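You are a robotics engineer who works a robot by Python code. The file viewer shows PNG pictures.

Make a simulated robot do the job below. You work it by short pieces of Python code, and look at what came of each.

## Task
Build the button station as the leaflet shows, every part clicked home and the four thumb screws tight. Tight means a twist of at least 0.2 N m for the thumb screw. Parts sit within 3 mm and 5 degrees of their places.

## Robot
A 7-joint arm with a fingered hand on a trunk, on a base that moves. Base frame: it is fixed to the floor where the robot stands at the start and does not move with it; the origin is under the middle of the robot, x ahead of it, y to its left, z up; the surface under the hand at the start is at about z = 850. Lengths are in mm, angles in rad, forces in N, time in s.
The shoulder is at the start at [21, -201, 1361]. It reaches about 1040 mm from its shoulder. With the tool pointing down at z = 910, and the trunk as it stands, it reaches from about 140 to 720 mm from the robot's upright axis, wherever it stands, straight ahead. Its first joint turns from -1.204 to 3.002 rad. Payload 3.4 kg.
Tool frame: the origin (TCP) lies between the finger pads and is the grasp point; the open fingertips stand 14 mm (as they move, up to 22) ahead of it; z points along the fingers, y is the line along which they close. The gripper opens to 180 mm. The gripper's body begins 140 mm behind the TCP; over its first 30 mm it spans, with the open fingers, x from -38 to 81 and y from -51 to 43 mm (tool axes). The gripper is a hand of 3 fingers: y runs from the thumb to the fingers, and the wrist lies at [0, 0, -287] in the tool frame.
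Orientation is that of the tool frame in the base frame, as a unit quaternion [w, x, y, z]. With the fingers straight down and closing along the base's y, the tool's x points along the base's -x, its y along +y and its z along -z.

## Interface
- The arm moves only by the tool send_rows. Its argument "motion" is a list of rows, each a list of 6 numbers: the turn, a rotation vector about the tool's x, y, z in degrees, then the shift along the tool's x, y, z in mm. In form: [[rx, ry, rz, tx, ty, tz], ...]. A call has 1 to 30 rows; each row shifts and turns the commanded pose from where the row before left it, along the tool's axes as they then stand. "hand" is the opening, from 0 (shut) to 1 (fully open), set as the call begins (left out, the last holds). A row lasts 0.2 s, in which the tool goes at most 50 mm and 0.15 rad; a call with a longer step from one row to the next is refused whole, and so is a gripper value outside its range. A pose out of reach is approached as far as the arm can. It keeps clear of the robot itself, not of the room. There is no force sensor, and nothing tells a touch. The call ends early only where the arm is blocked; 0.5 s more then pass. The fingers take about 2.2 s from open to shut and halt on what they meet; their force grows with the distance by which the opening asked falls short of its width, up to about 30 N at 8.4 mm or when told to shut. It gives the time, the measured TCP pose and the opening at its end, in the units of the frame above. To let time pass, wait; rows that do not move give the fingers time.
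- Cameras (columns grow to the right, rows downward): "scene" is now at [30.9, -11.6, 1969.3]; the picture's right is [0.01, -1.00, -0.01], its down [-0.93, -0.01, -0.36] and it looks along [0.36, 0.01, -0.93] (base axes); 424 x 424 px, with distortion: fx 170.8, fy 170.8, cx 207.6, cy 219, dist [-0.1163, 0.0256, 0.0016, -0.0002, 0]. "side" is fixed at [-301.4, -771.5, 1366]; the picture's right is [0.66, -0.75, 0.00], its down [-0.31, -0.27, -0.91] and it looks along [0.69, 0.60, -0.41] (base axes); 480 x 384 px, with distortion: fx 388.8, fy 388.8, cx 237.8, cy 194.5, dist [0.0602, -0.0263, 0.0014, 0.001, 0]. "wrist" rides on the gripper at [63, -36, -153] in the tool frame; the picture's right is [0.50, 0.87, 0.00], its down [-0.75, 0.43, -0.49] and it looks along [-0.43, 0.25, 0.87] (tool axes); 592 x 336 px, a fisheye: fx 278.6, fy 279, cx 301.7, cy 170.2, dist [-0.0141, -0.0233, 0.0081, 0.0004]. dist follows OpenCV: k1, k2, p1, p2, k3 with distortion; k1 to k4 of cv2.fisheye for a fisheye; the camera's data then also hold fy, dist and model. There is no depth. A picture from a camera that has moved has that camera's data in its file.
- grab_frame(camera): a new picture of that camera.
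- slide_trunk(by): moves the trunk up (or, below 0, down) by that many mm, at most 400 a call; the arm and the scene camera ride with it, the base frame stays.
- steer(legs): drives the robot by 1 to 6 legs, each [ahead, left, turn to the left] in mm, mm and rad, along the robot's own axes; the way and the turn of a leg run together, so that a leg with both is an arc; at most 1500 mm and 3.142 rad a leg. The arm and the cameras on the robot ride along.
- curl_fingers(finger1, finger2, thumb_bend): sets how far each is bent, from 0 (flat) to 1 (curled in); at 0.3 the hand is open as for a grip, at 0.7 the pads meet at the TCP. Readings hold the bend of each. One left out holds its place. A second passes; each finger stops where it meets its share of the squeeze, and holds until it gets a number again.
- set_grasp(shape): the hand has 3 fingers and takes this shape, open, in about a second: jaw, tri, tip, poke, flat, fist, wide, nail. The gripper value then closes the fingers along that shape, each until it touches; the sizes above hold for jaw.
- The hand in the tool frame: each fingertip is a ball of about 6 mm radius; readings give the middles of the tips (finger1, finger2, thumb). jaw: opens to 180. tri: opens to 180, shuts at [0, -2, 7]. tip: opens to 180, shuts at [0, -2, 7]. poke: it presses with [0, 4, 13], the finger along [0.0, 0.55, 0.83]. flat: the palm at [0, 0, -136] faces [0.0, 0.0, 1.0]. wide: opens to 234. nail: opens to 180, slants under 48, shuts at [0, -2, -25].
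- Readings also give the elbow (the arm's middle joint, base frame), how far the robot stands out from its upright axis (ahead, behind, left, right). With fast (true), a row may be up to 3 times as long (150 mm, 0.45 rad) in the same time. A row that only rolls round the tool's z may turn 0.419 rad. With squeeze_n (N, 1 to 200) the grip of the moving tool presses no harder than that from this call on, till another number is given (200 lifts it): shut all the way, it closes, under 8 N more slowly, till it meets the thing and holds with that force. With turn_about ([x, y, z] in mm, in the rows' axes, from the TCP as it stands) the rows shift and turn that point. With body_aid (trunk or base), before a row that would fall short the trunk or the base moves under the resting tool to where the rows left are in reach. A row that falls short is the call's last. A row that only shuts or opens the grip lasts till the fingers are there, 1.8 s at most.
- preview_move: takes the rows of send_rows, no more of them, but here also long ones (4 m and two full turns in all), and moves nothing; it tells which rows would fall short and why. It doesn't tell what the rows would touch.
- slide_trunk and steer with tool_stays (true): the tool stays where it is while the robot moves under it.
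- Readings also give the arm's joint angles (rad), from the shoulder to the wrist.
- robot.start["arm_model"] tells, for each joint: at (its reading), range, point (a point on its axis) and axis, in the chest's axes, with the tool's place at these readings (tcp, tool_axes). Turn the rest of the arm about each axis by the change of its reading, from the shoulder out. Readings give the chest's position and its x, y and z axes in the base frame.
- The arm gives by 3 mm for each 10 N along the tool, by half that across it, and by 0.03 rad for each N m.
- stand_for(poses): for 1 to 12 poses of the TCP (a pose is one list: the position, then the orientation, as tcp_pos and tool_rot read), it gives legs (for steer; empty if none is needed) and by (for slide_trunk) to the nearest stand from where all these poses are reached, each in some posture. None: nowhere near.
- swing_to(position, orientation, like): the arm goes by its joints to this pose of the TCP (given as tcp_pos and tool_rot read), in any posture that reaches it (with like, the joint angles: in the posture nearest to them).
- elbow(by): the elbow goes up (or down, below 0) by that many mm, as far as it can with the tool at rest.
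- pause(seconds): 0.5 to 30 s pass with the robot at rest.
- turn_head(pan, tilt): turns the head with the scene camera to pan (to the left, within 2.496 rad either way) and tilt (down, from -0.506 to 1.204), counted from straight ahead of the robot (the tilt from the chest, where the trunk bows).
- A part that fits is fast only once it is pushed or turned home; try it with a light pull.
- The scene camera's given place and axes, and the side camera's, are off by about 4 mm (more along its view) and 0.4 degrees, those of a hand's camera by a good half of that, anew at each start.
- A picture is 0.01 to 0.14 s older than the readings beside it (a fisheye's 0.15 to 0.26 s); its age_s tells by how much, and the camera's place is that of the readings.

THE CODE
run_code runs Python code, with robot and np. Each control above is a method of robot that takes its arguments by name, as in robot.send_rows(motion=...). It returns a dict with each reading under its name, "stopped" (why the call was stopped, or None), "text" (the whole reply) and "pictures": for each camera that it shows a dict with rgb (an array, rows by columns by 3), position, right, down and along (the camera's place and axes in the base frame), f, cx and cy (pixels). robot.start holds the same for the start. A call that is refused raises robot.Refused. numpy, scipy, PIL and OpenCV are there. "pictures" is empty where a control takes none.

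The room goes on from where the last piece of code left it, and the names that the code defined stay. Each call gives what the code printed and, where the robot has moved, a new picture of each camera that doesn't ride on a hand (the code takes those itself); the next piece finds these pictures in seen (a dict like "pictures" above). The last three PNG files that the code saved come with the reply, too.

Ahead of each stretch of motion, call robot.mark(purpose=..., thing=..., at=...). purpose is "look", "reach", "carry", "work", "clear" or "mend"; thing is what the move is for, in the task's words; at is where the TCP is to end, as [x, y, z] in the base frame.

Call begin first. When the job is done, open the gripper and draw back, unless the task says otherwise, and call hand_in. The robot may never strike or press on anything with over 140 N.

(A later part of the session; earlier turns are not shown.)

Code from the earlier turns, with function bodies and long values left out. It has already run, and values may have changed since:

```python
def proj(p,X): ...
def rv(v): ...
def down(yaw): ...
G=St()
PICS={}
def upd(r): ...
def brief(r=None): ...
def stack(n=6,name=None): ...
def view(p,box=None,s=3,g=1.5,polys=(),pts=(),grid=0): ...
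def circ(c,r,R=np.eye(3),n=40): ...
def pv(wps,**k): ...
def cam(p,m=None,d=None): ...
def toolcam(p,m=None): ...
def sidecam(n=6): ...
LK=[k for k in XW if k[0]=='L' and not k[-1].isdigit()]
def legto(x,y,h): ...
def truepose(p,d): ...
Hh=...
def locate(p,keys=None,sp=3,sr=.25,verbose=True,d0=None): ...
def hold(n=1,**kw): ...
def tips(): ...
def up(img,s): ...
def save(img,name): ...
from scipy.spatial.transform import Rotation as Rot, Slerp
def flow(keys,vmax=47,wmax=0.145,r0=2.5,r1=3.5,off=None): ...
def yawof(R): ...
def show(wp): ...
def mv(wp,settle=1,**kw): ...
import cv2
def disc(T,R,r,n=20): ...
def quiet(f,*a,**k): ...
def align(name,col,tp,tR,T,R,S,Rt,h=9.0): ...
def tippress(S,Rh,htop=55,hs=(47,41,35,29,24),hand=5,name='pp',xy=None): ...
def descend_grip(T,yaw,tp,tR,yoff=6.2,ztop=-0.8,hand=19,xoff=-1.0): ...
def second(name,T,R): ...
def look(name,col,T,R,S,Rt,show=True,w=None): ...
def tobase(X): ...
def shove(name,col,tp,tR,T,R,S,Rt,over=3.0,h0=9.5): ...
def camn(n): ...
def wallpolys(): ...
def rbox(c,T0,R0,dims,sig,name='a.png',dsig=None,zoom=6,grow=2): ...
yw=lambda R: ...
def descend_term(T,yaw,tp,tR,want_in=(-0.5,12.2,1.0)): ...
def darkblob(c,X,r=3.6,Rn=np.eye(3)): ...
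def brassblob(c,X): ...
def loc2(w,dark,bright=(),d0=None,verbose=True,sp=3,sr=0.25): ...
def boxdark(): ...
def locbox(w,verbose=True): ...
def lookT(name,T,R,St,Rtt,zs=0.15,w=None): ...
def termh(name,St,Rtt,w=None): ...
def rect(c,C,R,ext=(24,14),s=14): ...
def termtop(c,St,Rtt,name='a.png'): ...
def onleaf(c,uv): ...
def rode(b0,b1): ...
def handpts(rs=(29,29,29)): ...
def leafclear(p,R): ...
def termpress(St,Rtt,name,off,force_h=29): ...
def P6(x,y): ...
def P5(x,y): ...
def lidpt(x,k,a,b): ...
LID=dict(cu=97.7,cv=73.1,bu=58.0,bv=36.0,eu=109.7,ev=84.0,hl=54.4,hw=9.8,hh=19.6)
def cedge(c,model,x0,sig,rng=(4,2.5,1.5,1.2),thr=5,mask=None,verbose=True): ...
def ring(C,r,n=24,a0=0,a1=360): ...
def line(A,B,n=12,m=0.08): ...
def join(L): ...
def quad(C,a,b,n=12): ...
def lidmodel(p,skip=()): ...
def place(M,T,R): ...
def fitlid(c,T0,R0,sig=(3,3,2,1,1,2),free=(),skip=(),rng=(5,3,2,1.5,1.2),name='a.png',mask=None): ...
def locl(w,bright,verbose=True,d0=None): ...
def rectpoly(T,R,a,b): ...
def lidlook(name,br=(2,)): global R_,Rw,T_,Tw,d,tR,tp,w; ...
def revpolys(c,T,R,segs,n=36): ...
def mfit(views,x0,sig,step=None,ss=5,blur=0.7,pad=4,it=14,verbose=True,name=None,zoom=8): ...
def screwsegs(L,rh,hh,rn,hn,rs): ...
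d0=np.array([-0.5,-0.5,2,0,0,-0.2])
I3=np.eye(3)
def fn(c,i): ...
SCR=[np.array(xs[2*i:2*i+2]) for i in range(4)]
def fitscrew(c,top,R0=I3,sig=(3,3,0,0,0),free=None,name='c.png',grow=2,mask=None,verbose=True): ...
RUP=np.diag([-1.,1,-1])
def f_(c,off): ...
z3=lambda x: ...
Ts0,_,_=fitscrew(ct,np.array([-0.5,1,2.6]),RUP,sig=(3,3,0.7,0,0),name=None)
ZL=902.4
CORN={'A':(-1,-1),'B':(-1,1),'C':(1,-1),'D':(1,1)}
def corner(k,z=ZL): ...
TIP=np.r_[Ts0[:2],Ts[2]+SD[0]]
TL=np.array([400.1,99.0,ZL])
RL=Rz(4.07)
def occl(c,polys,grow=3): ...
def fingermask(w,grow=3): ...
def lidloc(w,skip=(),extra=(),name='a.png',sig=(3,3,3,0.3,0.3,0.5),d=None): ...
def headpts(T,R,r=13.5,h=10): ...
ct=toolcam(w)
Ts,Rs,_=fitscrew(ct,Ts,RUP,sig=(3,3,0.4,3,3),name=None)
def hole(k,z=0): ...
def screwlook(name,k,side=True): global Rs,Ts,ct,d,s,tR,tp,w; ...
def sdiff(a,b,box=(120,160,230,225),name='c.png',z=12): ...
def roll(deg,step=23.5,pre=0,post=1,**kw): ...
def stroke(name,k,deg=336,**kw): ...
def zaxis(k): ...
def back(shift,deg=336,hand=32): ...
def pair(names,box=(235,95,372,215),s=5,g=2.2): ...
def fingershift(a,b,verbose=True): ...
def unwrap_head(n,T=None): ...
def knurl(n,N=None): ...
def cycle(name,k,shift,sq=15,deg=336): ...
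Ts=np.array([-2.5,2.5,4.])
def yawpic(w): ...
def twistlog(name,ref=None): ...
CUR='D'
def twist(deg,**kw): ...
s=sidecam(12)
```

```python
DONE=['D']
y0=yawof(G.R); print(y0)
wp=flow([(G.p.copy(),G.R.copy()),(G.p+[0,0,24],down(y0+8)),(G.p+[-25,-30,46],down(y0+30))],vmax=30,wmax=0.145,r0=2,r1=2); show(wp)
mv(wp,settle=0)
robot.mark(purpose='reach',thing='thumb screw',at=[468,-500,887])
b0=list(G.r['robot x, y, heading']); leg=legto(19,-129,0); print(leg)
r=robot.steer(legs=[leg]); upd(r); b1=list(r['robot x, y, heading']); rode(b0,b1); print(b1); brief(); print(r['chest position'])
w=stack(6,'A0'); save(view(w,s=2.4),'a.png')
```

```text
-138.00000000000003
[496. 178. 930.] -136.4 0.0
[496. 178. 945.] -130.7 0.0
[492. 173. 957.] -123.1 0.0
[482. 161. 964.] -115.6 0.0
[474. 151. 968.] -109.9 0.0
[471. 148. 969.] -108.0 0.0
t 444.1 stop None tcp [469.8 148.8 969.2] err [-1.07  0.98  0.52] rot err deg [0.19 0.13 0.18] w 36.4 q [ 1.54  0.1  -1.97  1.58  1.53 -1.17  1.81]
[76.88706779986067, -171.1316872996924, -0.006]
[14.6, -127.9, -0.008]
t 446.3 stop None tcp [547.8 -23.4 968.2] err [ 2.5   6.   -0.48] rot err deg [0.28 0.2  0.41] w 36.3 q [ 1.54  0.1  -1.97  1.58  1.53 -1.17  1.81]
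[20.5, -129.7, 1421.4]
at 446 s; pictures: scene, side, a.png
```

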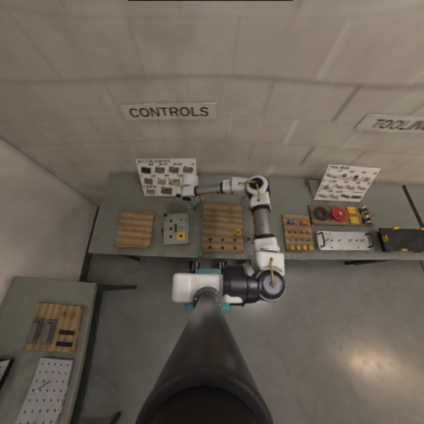

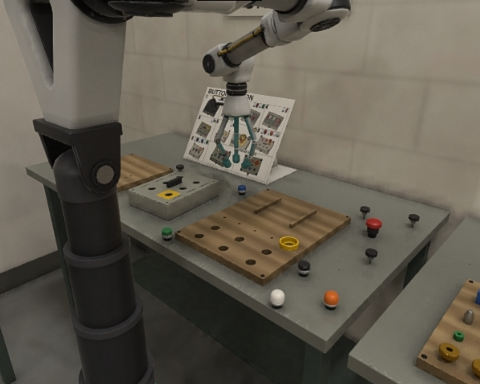

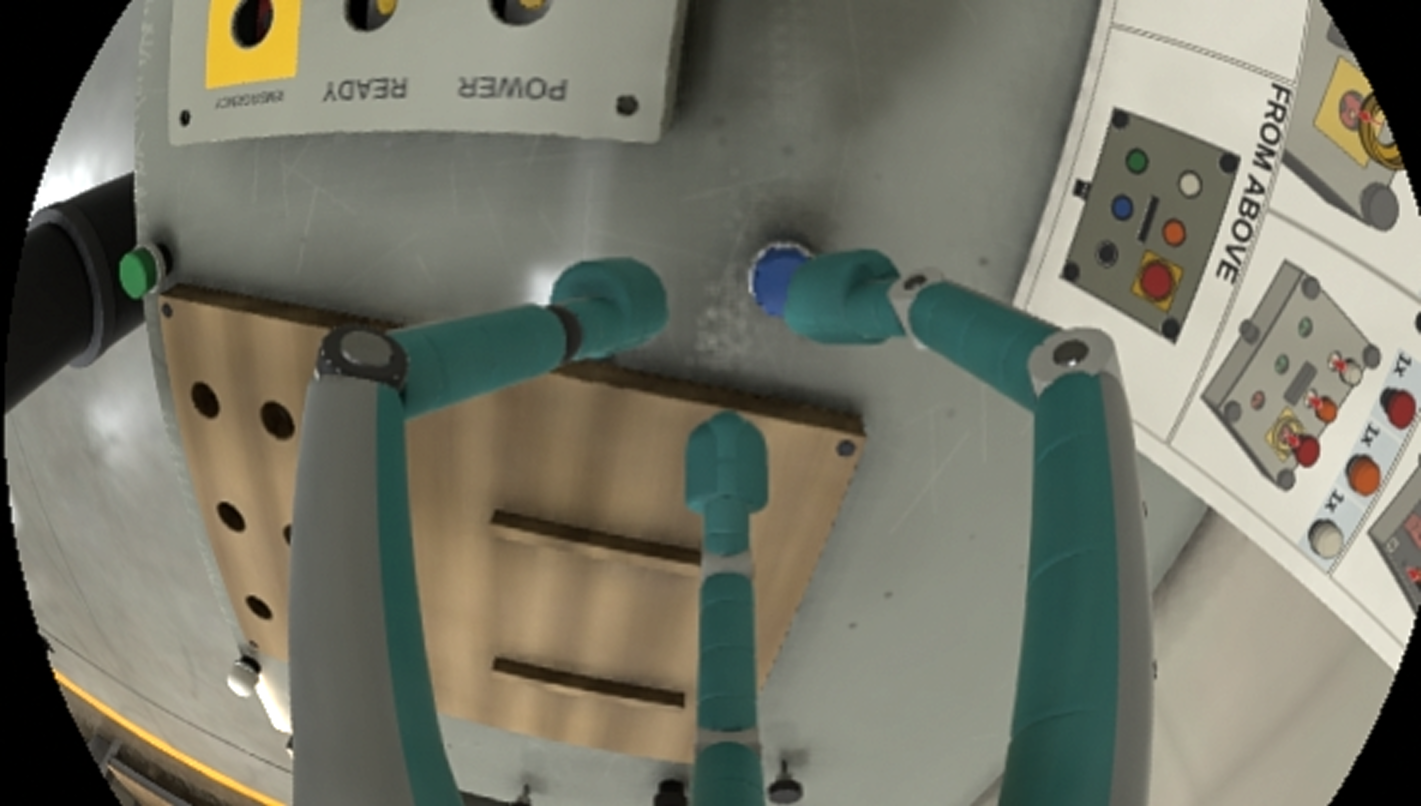

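```python
G.p=G.mp-np.array([-1.07,0.98,0.52]); G.R=down(yawof(G.R)+0.23)
d=lidloc(w,skip=[('c',1,1)],name=None); tp,tR=truepose(w,d); print(d,tp-G.p)
def turnkeys(P,y0,y1,fr):
    """keys through the points P with the yaw going from y0 to y1 by the fractions fr (split so no step exceeds 120 deg)"""
    return [(np.array(p,float),down(y0+(y1-y0)*f)) for p,f in zip(P,fr)]
y0=yawof(G.R); y1=50
p1=np.r_[SCR[1]+[1.5,-1.5],910.]
keys=turnkeys([G.p,[520,-200,962],[480,-440,945],p1+[0,0,9],p1],y0,y1,[0,0.4,0.87,1,1])
wp=flow(keys,vmax=46,wmax=0.147); print(len(wp)); t=pv(wp,v=50,w=0.15)
if 'every row' in t:
    mv(wp); tips()
    w=stack(6,'s2_hover'); save(view(w,s=2.4),'a.png')
    c=cam(w,None,d0); tp,tR=truepose(w,d0); print(tp-G.p)
    X0=np.r_[SCR[1],885.]; save(view(c,(255,85,350,180),s=9,g=2,polys=[circ(X0,12.75)]),'b.png')
```

```text
cedge [-0.95  4.24 -1.27  0.13  0.06  0.24] sd [0.17 0.42 0.88 0.31 0.18 0.05] n 113 / 308 med 0.13
[-1.45  3.74  0.73  0.13  0.06  0.04] [-2.12  4.62  2.41]
23
23 every row is in reach
fingertips at the last pose, as now bent (base frame): [[447.0, -509.0, 903.0], [474.0, -477.0, 903.0], [488.0, -516.0, 903.0]]
t 451.3 stop None tcp [ 468.8 -499.4  910.4] err [-0.31  2.42  0.4 ] rot err deg [0.31 0.15 0.16] w 36.3 q [ 1.53  1.16 -2.16  1.99  1.27 -1.02 -1.53]
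t 451.3 w 36.3 tips [[20.7, 11.4, 6.7], [-21.1, 11.5, 6.9], [0.2, -23.6, 7.0]]
[-1.5   0.29  0.87]
at 451 s; pictures: scene, side, a.png, b.png
```

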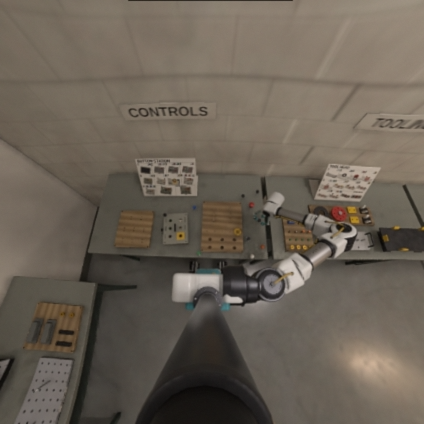

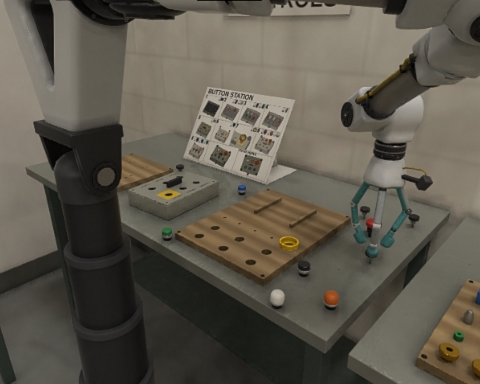

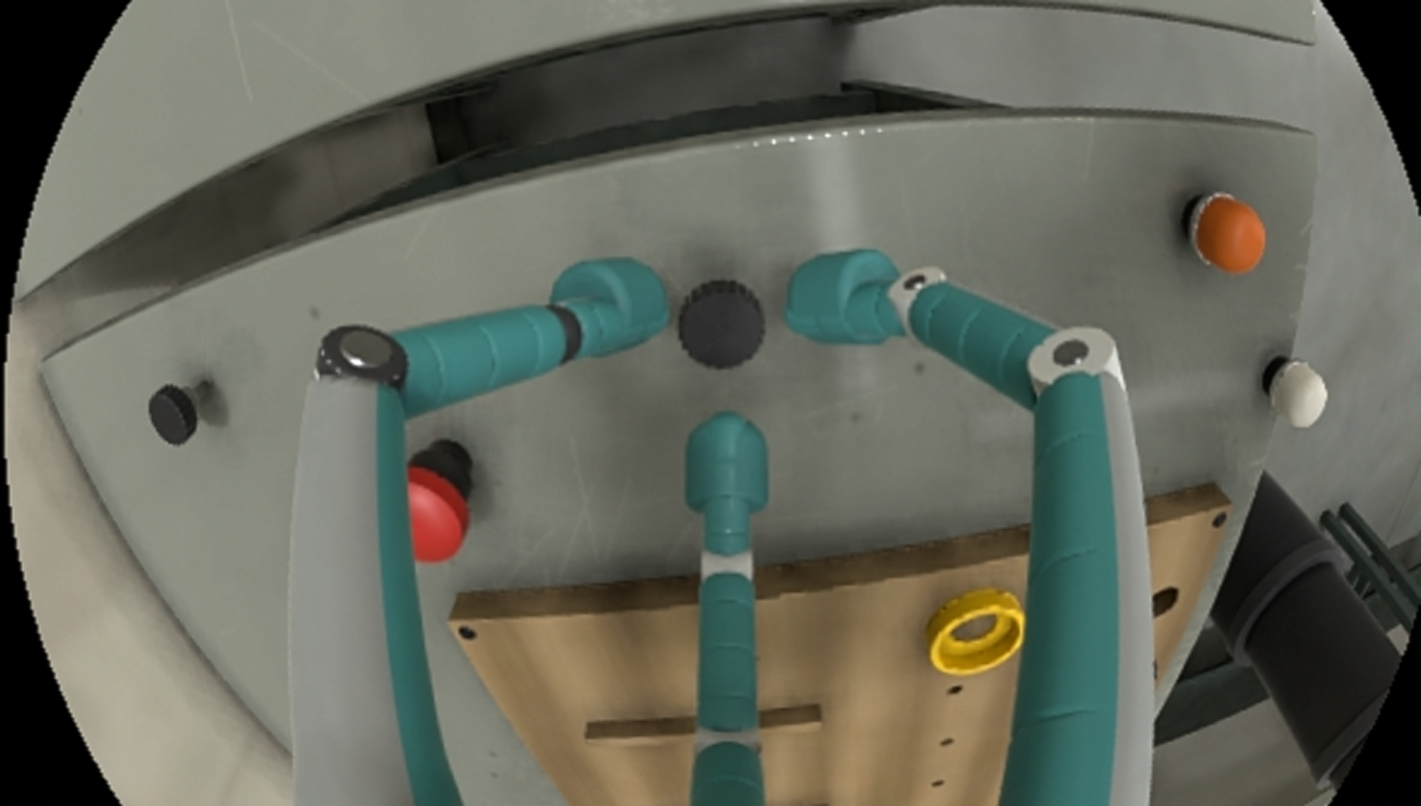

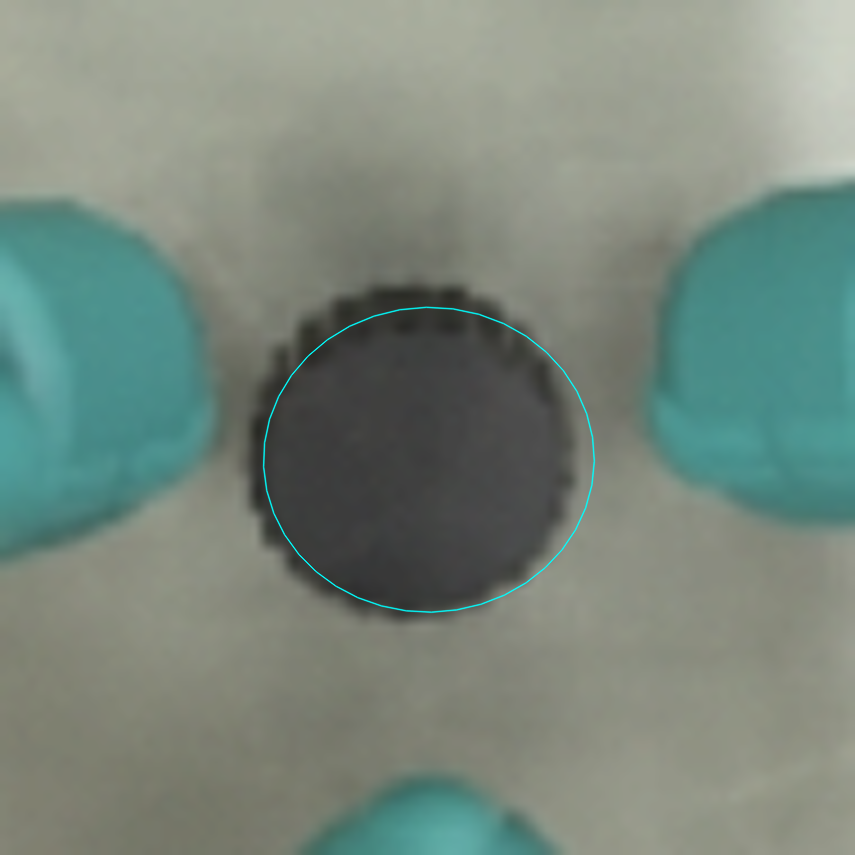

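```python
for n in ('s1_o','s1_k5','s1_r1'):
    p=PICS[n]; dd=quiet(lidloc,p,skip=[('c',1,1)],extra=[headpts(np.array([-1.5,2,2.]),RUP)],name=None); c=cam(p,None,dd); T0=hole('D',21.3)
    T,R,D=fitscrew(c,T0,sig=(0.15,0.15,4,0,0),free=[0,1,1,0,0,0],name=None); print(n,T-hole('D'),D[1:3])
for n,z in (('s1_hover',885),('s1_pre',885),('s2_hover',885)):
    p=PICS[n]; c=cam(p,None,d0); X0=np.r_[SCR[0]+[1.4,0.4] if n[1]=='1' else SCR[1]+[-1,1],z]
    T,R,D=fitscrew(c,X0,sig=(3,3,0,0,0),free=[0,1,1,0,0,0],name=None); tp,tR=truepose(p,d0); print(n,T,D[1:3],'tcp-cmd z',tp[2]-p['cmd'][0][2],'in tool',tR.T@(T-tp))
```

```text
mfit [-0.25  0.43  0.42  0.    0.    0.   -0.29  0.64  0.    0.    0.  ] sd [0.13 0.1  0.38 0.08 0.39] it 13
s1_o [-0.25  0.43 21.72] [12.46 10.24]
mfit [-0.42  0.09 -0.79  0.    0.    0.   -0.13  3.24  0.    0.    0.  ] sd [0.09 0.14 0.4  0.07 0.56] it 13
s1_k5 [-0.42  0.09 20.51] [12.62 12.84]
mfit [-0.01  0.08  3.01  0.    0.    0.   -0.64  0.26  0.    0.    0.  ] sd [0.15 0.1  0.42 0.1  0.45] it 11
s1_r1 [-0.01  0.08 24.31] [12.11  9.86]
mfit [-0.39  0.49  0.    0.    0.    0.   -0.14  0.78  0.    0.    0.  ] sd [0.15 0.14 0.11 0.65] it 13
s1_hover [ 222.36 -285.56  885.  ] [12.61 10.38] tcp-cmd z 4.876322854223986 in tool [-0.62 -2.03 33.88]
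mfit [ 0.43 -0.57  0.    0.    0.    0.   -0.3   0.26  0.    0.    0.  ] sd [0.1  0.14 0.09 0.54] it 12
s1_pre [ 223.18 -286.63  885.  ] [12.45  9.86] tcp-cmd z 3.284064153044028 in tool [0.03 0.93 4.78]
mfit [ 2.58 -0.42  0.    0.    0.    0.   -0.19 -0.76  0.    0.    0.  ] sd [0.09 0.13 0.09 0.61] it 13
s2_hover [ 469.18 -499.74  885.  ] [12.56  8.84] tcp-cmd z 0.8658558744125457 in tool [-2.33 -0.29 25.87]
at 451 s; pictures: none, as the robot has not moved
```

```python
SD=[32.6,12.5,9.8,5.9,9.5,3.0]; HS=np.array([-0.7,1.4])
def descend(Tt,zt,v=10):
    dl=G.R@np.array([Tt[0]-HS[0],Tt[1]-HS[1],Tt[2]-zt]); p1=G.p+dl
    wp=flow([(G.p.copy(),G.R.copy()),(np.r_[p1[:2],G.p[2]+0.35*dl[2]],G.R.copy()),(p1,G.R.copy())],vmax=v,r0=1.5,r1=2.5); mv(wp)
def gripscrew(n):
    global w,ct,Ts,Ts0,Rs,TIP
    w=stack(6,n+'_pre'); ct=toolcam(w)
    Ts0,_,_=fitscrew(ct,np.r_[HS,2.5],RUP,sig=(3,3,1.2,0,0),name=None); print('before closing',Ts0)
    ok=np.linalg.norm(Ts0[:2]-HS)<1.4 and 0.8<Ts0[2]<4.3
    if ok:
        hold(1,hand=15/180,squeeze_n=7); tips()
        w=stack(6,n+'_grip'); ct=toolcam(w)
        Ts,Rs,_=fitscrew(ct,Ts0,RUP,sig=(3,3,0.3,3,3),name=None); print('held',Ts,Rs[:,2]); TIP=np.r_[Ts0[:2],Ts[2]+SD[0]]
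    T=Ts if ok else Ts0
    save(view(ct,(230,90,380,230),s=6,g=1.8,polys=[circ(T,SD[1]),circ(T+[0,0,SD[2]],SD[1])]),'a.png')
    return ok
descend([-2.4,-0.25,26.2],2.5)
ok=gripscrew('s2'); print(ok)
```

```text
t 452.8 stop None tcp [ 471.1 -500.3  887.1] err [-0.37  1.27  0.8 ] rot err deg [0.31 0.15 0.16] w 36.3 q [ 1.48  1.13 -2.16  1.94  1.25 -0.97 -1.53]
mfit [ 0.01  1.32 -0.5   0.    0.    0.    0.    0.    0.    0.    0.  ] sd [0.22 0.15 0.61] it 13
before closing [-0.69  2.72  2.  ]
t 454.0 w 23.0 tips [[15.2, 9.3, 6.5], [-16.5, 8.5, 7.3], [0.7, -16.0, 7.1]]
mfit [-0.59 -1.05 -0.06 -1.15  0.18  0.    0.    0.    0.    0.    0.  ] sd [0.21 0.19 0.28 1.82 1.72] it 13
held [-1.28  1.67  1.95] [-0.    0.02 -1.  ]
True
at 454 s; pictures: scene, side, a.png
```

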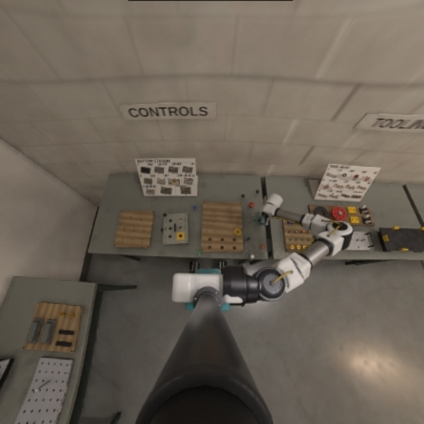

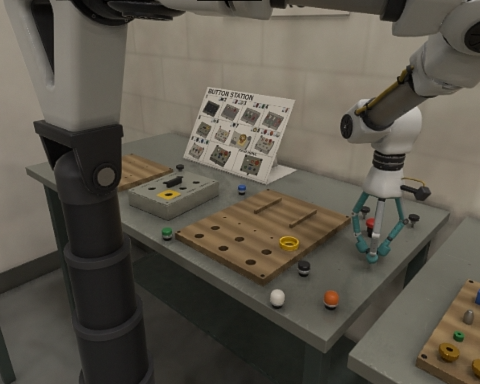

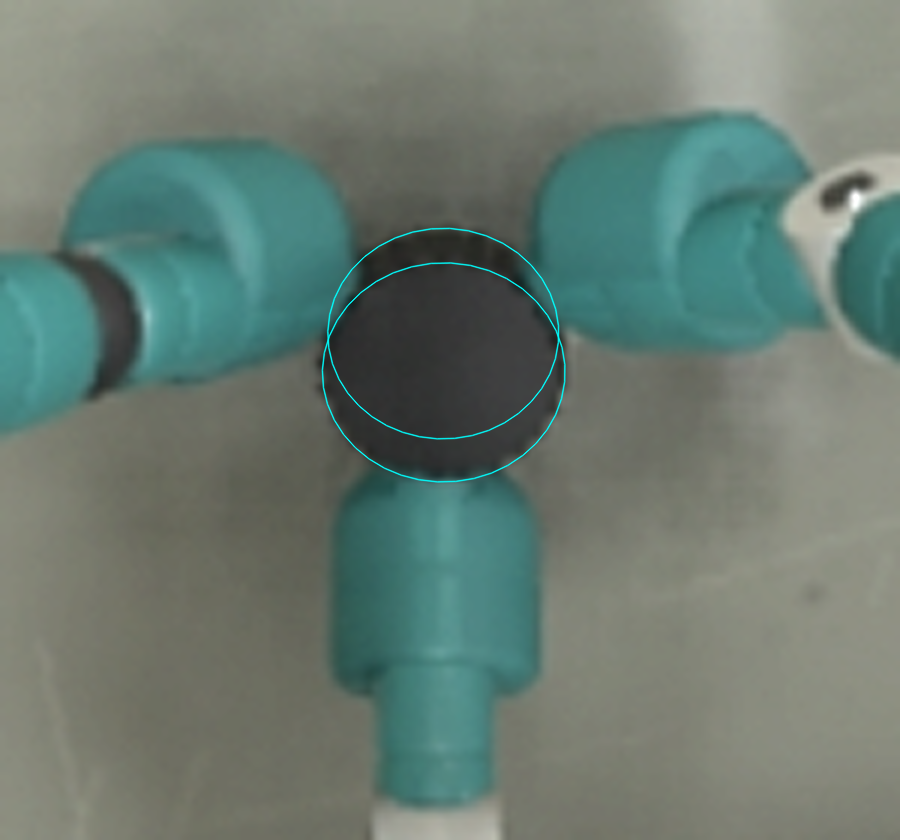

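```python
def carryscrew(n,k,y1,via,off=(-2,3.5,2.5),fr=(0,0.02,0.25,0.8,1,1)):
    global w,ct,Ts,Rs,d,tp,tR,s,CUR
    CUR=k; R1=down(y1); p1=hole(k,9)-R1@TIP-np.array(off); y0=yawof(G.R); y0=y1-((y1-y0)%360)
    keys=turnkeys([G.p,G.p+[0,0,26]]+via+[p1+[0,0,9],p1],y0,y1,fr)
    wp=flow(keys,vmax=46,wmax=0.147,r0=3); t=pv(wp,v=50,w=0.15)
    if 'every row' not in t: return
    robot.mark(purpose='carry',thing='thumb screw',at=[round(float(a)) for a in corner(k,928)])
    mv(wp); tips(); holelook(n+'_c1',k)
def screwhull(k): return np.vstack([disc(hole(k,z),I3,13) for z in (10,22)]+[disc(hole(k,0),I3,7)])
def lidloc2(w,k,name='a.png'):
    tp_,tR_=truepose(w,d0); ex=[headpts(Ts,RUP)]+[(screwhull(j)-tp_)@tR_ for j in DONE if j!=k]
    return lidloc(w,skip=[('c',*CORN[j]) for j in set(DONE)|{k}],extra=ex,name=name,d=DST)
DST=np.array([-1,2.5,1.5,0,0,0.])
def holelook(name,k):
    global w,ct,Ts,Rs,d,tp,tR,s,Hh
    w=stack(6,name); ct=toolcam(w)
    Ts,Rs,_=fitscrew(ct,Ts,RUP,sig=(3,3,0.3,3,3),name=None,verbose=False)
    d=lidloc2(w,k); tp,tR=truepose(w,d); Hh=tR.T@(hole(k)-tp)
    print('d',d.round(2),'pic-cmd',(tp-G.p).round(2),'head',Ts.round(2),Rs[:,2].round(3),'hole in tool',Hh.round(2),'tip',TIP.round(2))
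    c=cam(w,None,d); pl=[circ(hole(k),3.6),(circ(tp+tR@TIP,2.5),(255,0,255)),(circ(tp+tR@Ts,12.5),(255,255,0))]
    A=view(c,(270,105,340,175),s=10,g=2,polys=pl)
    s=sidecam(12); PICS['side_'+name]=s; uv=np.round(proj(s,hole(k,20))[0])
    save(np.hstack([A,view(s,(uv[0]-25,uv[1]-25,uv[0]+25,uv[1]+25),s=14,polys=pl)]),'b.png')
carryscrew('s2','A',192,[[440,-400,950],[335,-80,962]])
```

```text
21 every row is in reach
fingertips at the last pose, as now bent (base frame): [[325.0, 14.0, 938.0], [295.0, 7.0, 938.0], [305.0, 35.0, 938.0]]
t 459.0 stop None tcp [308.3  19.1 945.4] err [-1.65  0.64  1.95] rot err deg [0.18 0.48 0.17] w 23.5 q [ 1.52 -0.02 -2.1   2.1   1.24 -1.15 -2.72]
t 459.0 w 23.5 tips [[15.2, 9.3, 6.5], [-16.2, 9.8, 6.7], [-0.4, -15.4, 6.5]]
cedge [ 2.83 -3.41 -0.    0.96 -0.04  0.18] sd [0.23 0.23 0.43 0.26 0.27 0.07] n 117 / 296 med 0.12
d [ 1.83 -0.91  1.5   0.96 -0.04  0.18] pic-cmd [-1.19  0.97  3.69] head [-1.7   2.32  1.9 ] [-0.04  0.01 -1.  ] hole in tool [-0.82  0.84 44.74] tip [-0.69  2.72 34.55]
at 459 s; pictures: scene, side, a.png, b.png
```

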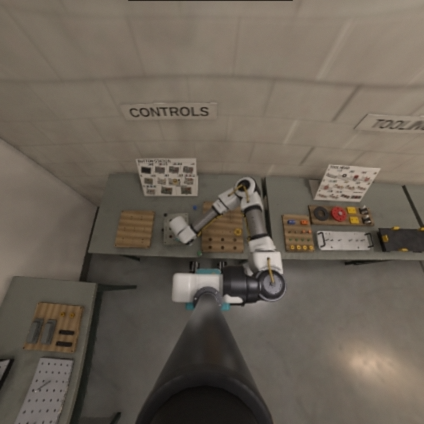

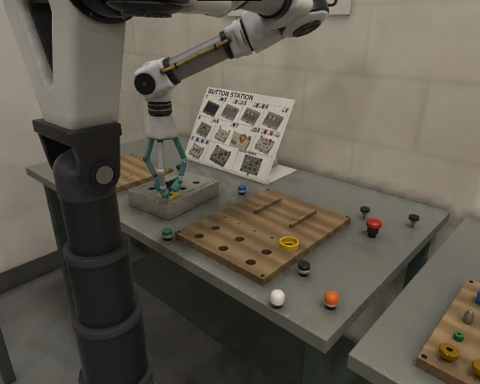

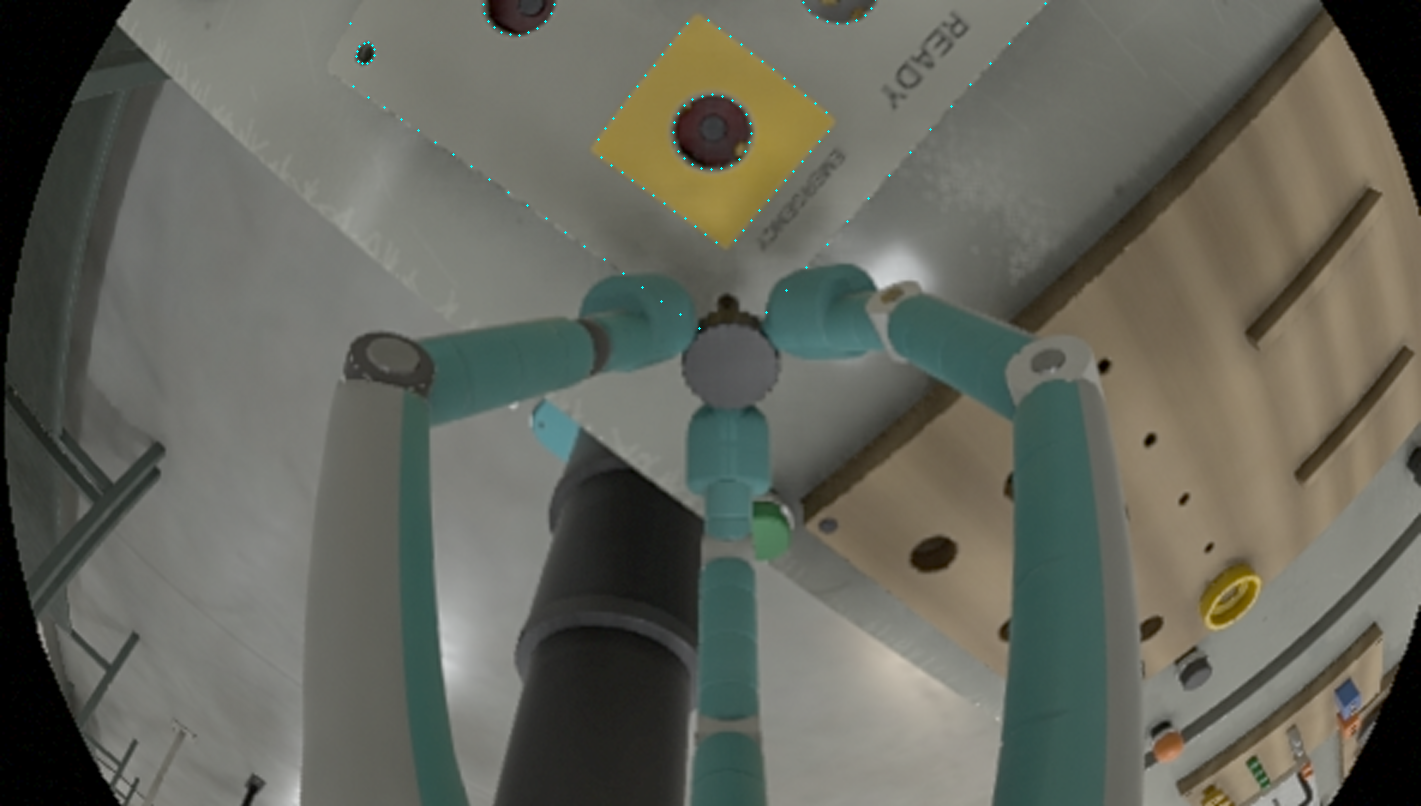

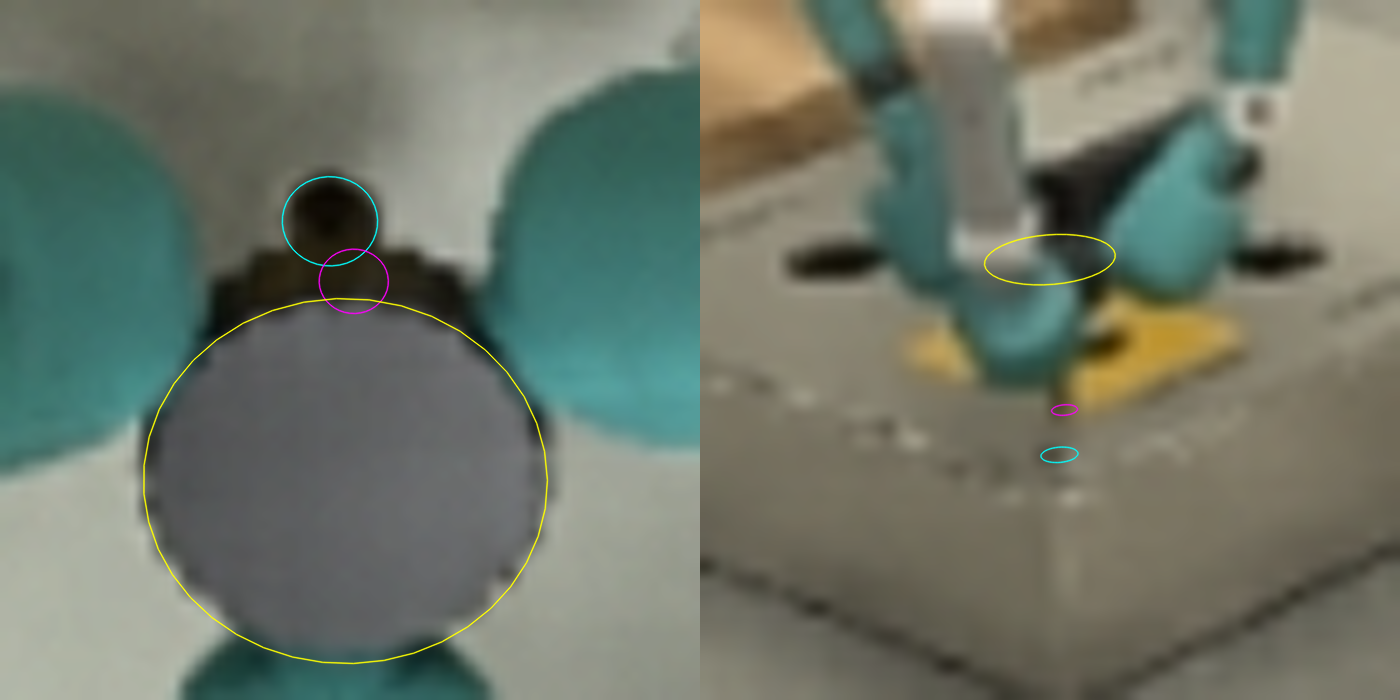

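```python
def insertscrew(n,k,tip):
    free=(tp-G.p)[2]; top=ZL+Hh[2]-Ts[2]
    dl=G.R@np.array([Hh[0]-tip[0],Hh[1]-tip[1],0]); xy=G.p[:2]+dl[:2]; z0=G.p[2]; h1=top-931.5
    mv([(np.r_[xy,z0-h],G.R.copy()) for h in np.array([0.1,0.35,0.62,0.85,1])*h1]); z_=Ts[2]
    holelook(n+'_c2',k); f=(tp-G.p)[2]-free; print('give',round(f,2),'head top',round(ZL+Hh[2]-Ts[2],2))
    if f<1.3 and np.linalg.norm(Hh[:2]-Ts[:2])<2.2:
        rest=ZL+Hh[2]-Ts[2]-926.3+1.6; z0=G.p[2]
        mv([(np.r_[G.p[:2],z0-h],G.R.copy()) for h in np.array([0.35,0.75,1])*rest]); tips()
        holelook(n+'_c3',k); print('give',round((tp-G.p)[2]-free,2),'by axis',np.round(zaxis(k),2)); return True
insertscrew('s2','A',[-0.9,2.5])
```

```text
t 460.4 stop None tcp [307.8  21.3 933. ] err [-1.88  1.2   3.29] rot err deg [0.18 0.48 0.17] w 22.7 q [ 1.5  -0.03 -2.12  2.08  1.22 -1.14 -2.72]
cedge [ 2.01  2.01  2.96 -3.07 -0.07  1.14] sd [0.25 0.47 0.77 0.5  0.32 0.12] n 48 / 296 med 0.22
d [ 1.01  4.51  4.46 -3.07 -0.07  1.14] pic-cmd [-1.21  6.84  6.86] head [-1.53  2.07  1.8 ] [-0.05  0.01 -1.  ] hole in tool [-1.84  5.73 34.53] tip [-0.69  2.72 34.55]
give 3.16 head top 935.13
at 460 s; pictures: scene, side, a.png, b.png
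```

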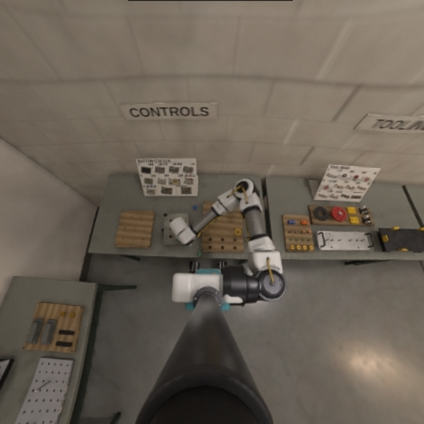

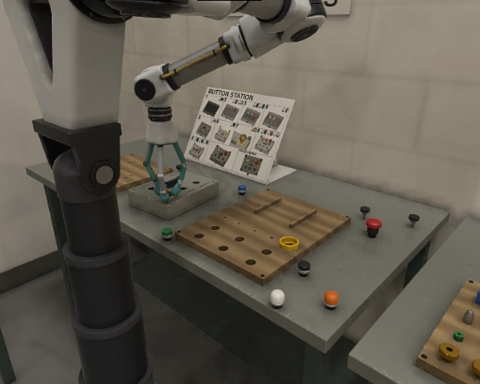

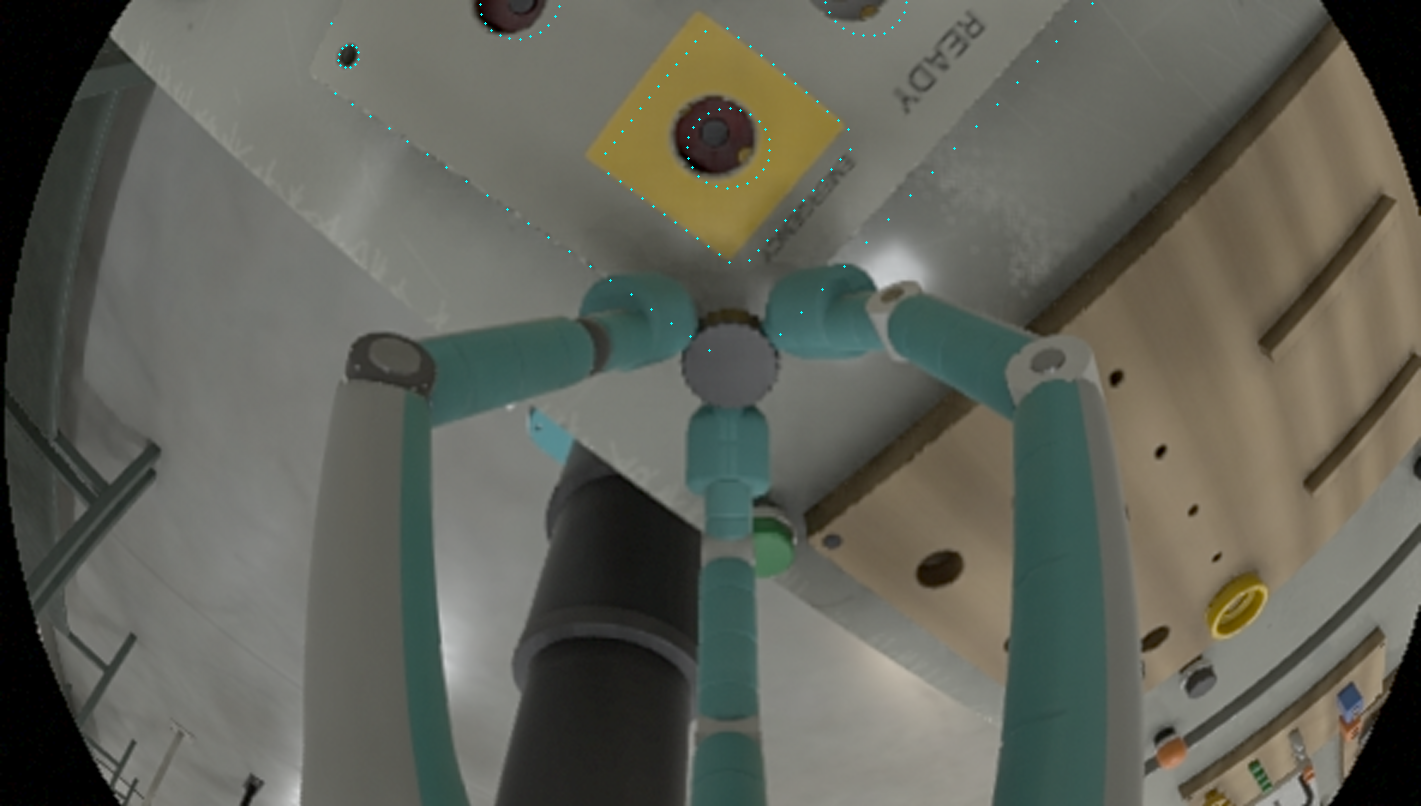

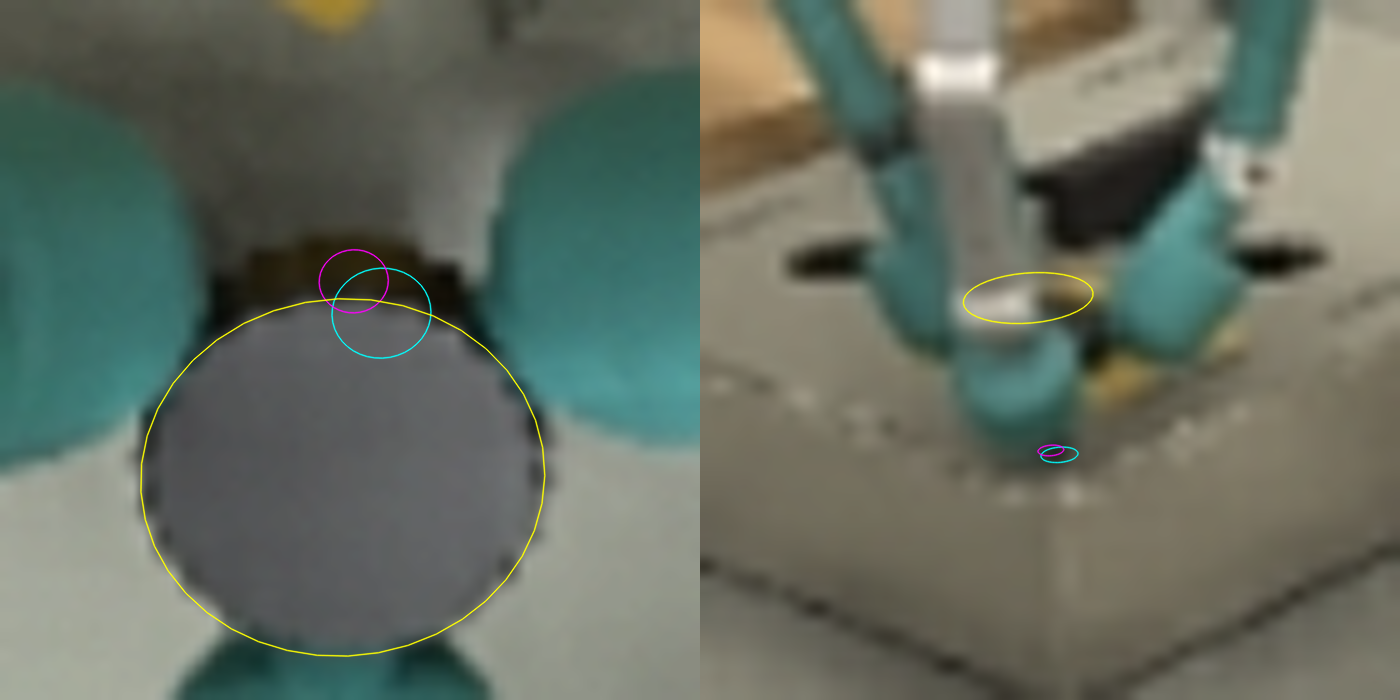

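```python
class LOC: off=np.array([-1.19,0.97,3.69]); rot=np.array([0.5,0,0.18])
def lidloc(w,skip=(),extra=(),name='a.png',sig=(3,3,3,0.3,0.3,0.8),d=None,verbose=True):
    """true tool pose from the lid; several starts, the best is kept"""
    starts=[np.r_[w['cmd'][0]+LOC.off-w['tcp'],LOC.rot]]+([d] if d is not None else [])
    starts+=[starts[0]+np.r_[a,b,0,0,0,0] for a,b in((3,0),(-3,0),(0,3),(0,-3))]+[starts[0]+np.r_[0,0,0,0,0,a] for a in(-2,2)]
    H=np.array([TL+RL@np.array([i*27.5,j*5.5,z]) for i in(-1,1) for j in(-1,1) for z in(0,20)]); best=None
    for it,d in enumerate(starts):
        c=cam(w,None,d); tp,tR=truepose(w,d)
        mask=fingermask(w)|occl(c,[H]+[tp+P@tR.T for P in extra],2)
        def model(x,tp=tp):
            Q=Rot.from_rotvec(x[3:],degrees=True).as_matrix(); return place(lidmodel(LID,skip),tp+Q.T@(TL-tp-x[:3]),Q.T@RL)
        x,E=cedge(c,model,np.zeros(6),sig,rng=(6,3,2,1.5,1.2),mask=mask,verbose=False)
        uv=proj(c,model(x)[0]); good=int((np.linalg.norm(E[:,None]-uv[None],axis=2).min(1)<0.6).sum()) if len(E) else 0
        vis=(uv[:,0]>5)&(uv[:,0]<586)&(uv[:,1]>5)&(uv[:,1]<330); vis[vis]&=~mask[np.round(uv[vis,1]).astype(int),np.round(uv[vis,0]).astype(int)]
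        if best is None or good>best[0]+3: best=(good,vis.sum(),x,d,c,uv)
        if best[0]>0.68*best[1]: break
    good,nv,x,d,c,uv=best
    Q=Rot.from_rotvec(x[3:],degrees=True).as_matrix(); dd=np.r_[d[:3]+x[:3],Rot.from_matrix(Q@rv(np.radians(d[3:]))).as_rotvec(degrees=True)]
    if verbose: print('lidloc good',good,'of',nv,'tries',it+1)
    if good>0.55*nv: LOC.off=w['tcp']+dd[:3]-w['cmd'][0]; LOC.rot=np.r_[0.6*dd[3:5],np.clip(dd[5],-0.4,0.4)]
    else: print('POOR FIT')
    if name:
        I=np.clip(up((255*(np.clip(c['rgb'],0,255)/255.)**0.65).astype(np.float32),2.4),0,255).astype(np.uint8).copy()
        for u in uv: cv2.circle(I,(int(round((u[0]+.5)*2.4-.5)),int(round((u[1]+.5)*2.4-.5))),1,(0,255,255),-1)
        save(I,name)
    return dd
DST=None
holelook('s2_c2','A'); print(ZL+Hh[2]-Ts[2])
```

```text
lidloc good 96 of 123 tries 1
d [ 0.94 -1.96  3.16  0.57  0.18  0.02] pic-cmd [-1.28  0.37  5.55] head [-1.52  2.07  1.73] [-0.05  0.01 -1.  ] hole in tool [-0.6   1.61 32.84] tip [-0.69  2.72 34.55]
933.5144773190962
at 460 s; pictures: a.png, b.png
```

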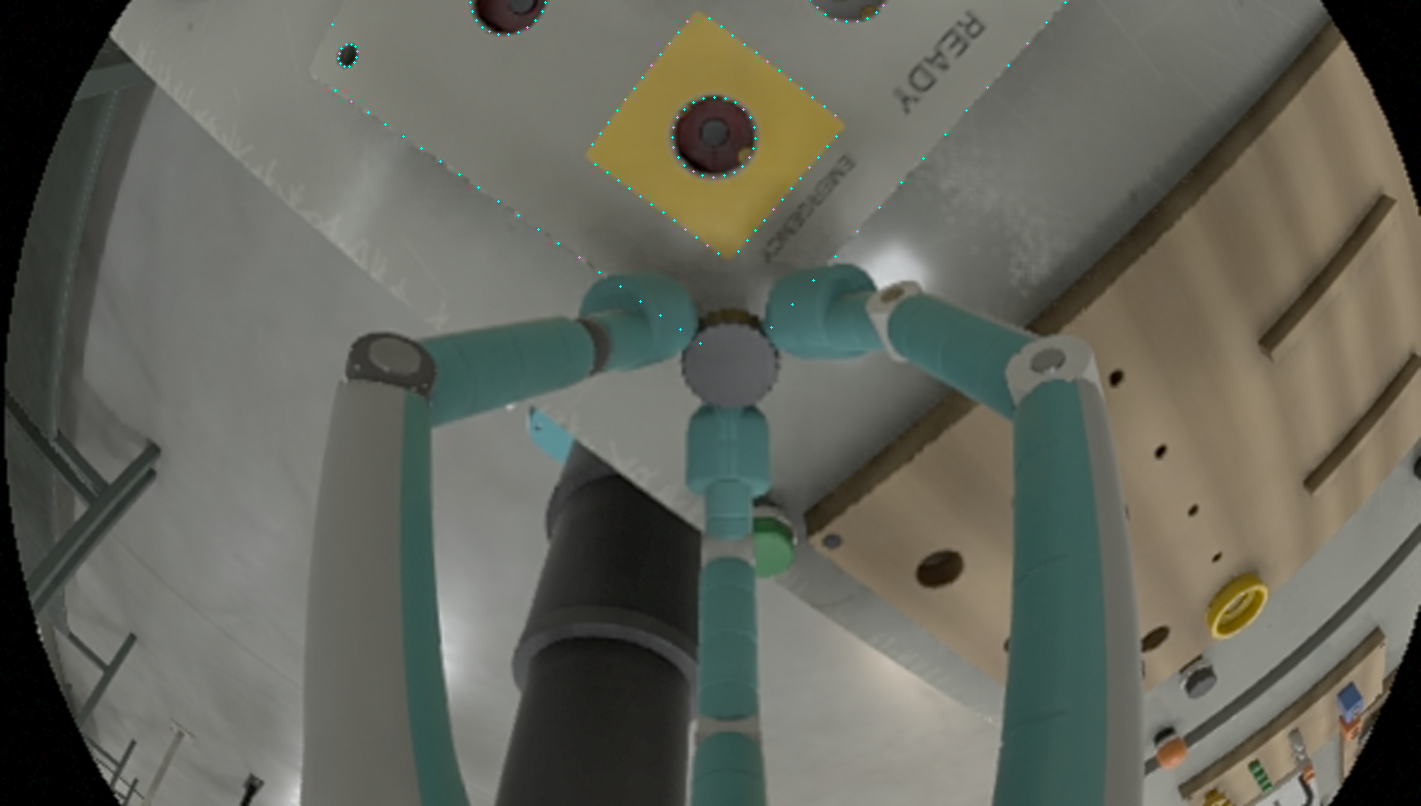

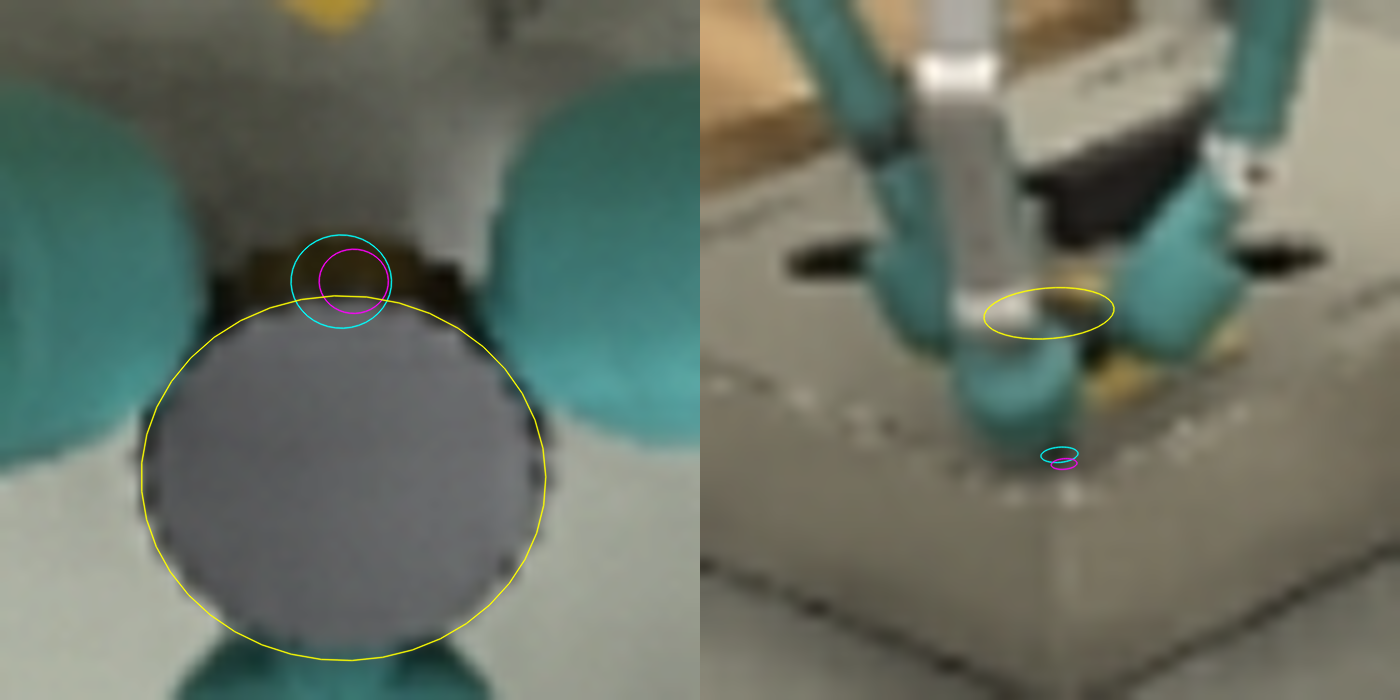

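```python
def lower(h,name,k):
    z0=G.p[2]; mv([(np.r_[G.p[:2],z0-a*h],G.R.copy()) for a in ((0.5,1) if h<5 else (0.35,0.75,1))]); tips()
    holelook(name,k); print('top',round(ZL+Hh[2]-Ts[2],2),'by axis',np.round(zaxis(k),2))
T_=Ts.copy()
lower(4.5,'s2_c3','A')
if ZL+Hh[2]-Ts[2]<930.3 and np.linalg.norm((Ts-T_)[:2])<1: lower(ZL+Hh[2]-Ts[2]-926.3+1.6,'s2_c4','A')
```

```text
t 461.2 stop None tcp [307.5  22.3 927.4] err [-2.18  2.2   2.19] rot err deg [0.18 0.48 0.17] w 22.7 q [ 1.49 -0.03 -2.12  2.08  1.21 -1.14 -2.72]
t 461.2 w 22.7 tips [[15.2, 9.3, 6.5], [-15.4, 9.3, 6.5], [-0.6, -15.7, 7.0]]
lidloc good 100 of 121 tries 1
d [-0.22 -2.17  3.05  0.58  0.33  0.19] pic-cmd [-1.15  0.16  5.44] head [-1.43  2.05  1.69] [-0.04  0.04 -1.  ] hole in tool [-0.69  1.32 28.24] tip [-0.69  2.72 34.55]
top 928.95 by axis [931.04  -0.4    0.25]
t 462.2 stop None tcp [309.3  22.6 926.1] err [-0.38  2.5   5.15] rot err deg [0.33 0.15 0.17] w 23.9 q [ 1.49 -0.03 -2.13  2.07  1.2  -1.13 -2.72]
t 462.2 w 23.9 tips [[15.2, 9.3, 6.5], [-15.4, 9.3, 6.5], [0.1, -16.0, 5.7]]
lidloc good 94 of 121 tries 1
d [ 0.85 -1.52  1.07  0.47  0.13  0.07] pic-cmd [-1.36  0.56  6.08] head [-1.19  1.83  1.6 ] [-0.02  0.02 -1.  ] hole in tool [-0.7   1.69 24.62] tip [-0.69  2.72 34.55]
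top 925.43 by axis [926.45   0.57  -0.13]
at 462 s; pictures: scene, side, a.png, b.png
```

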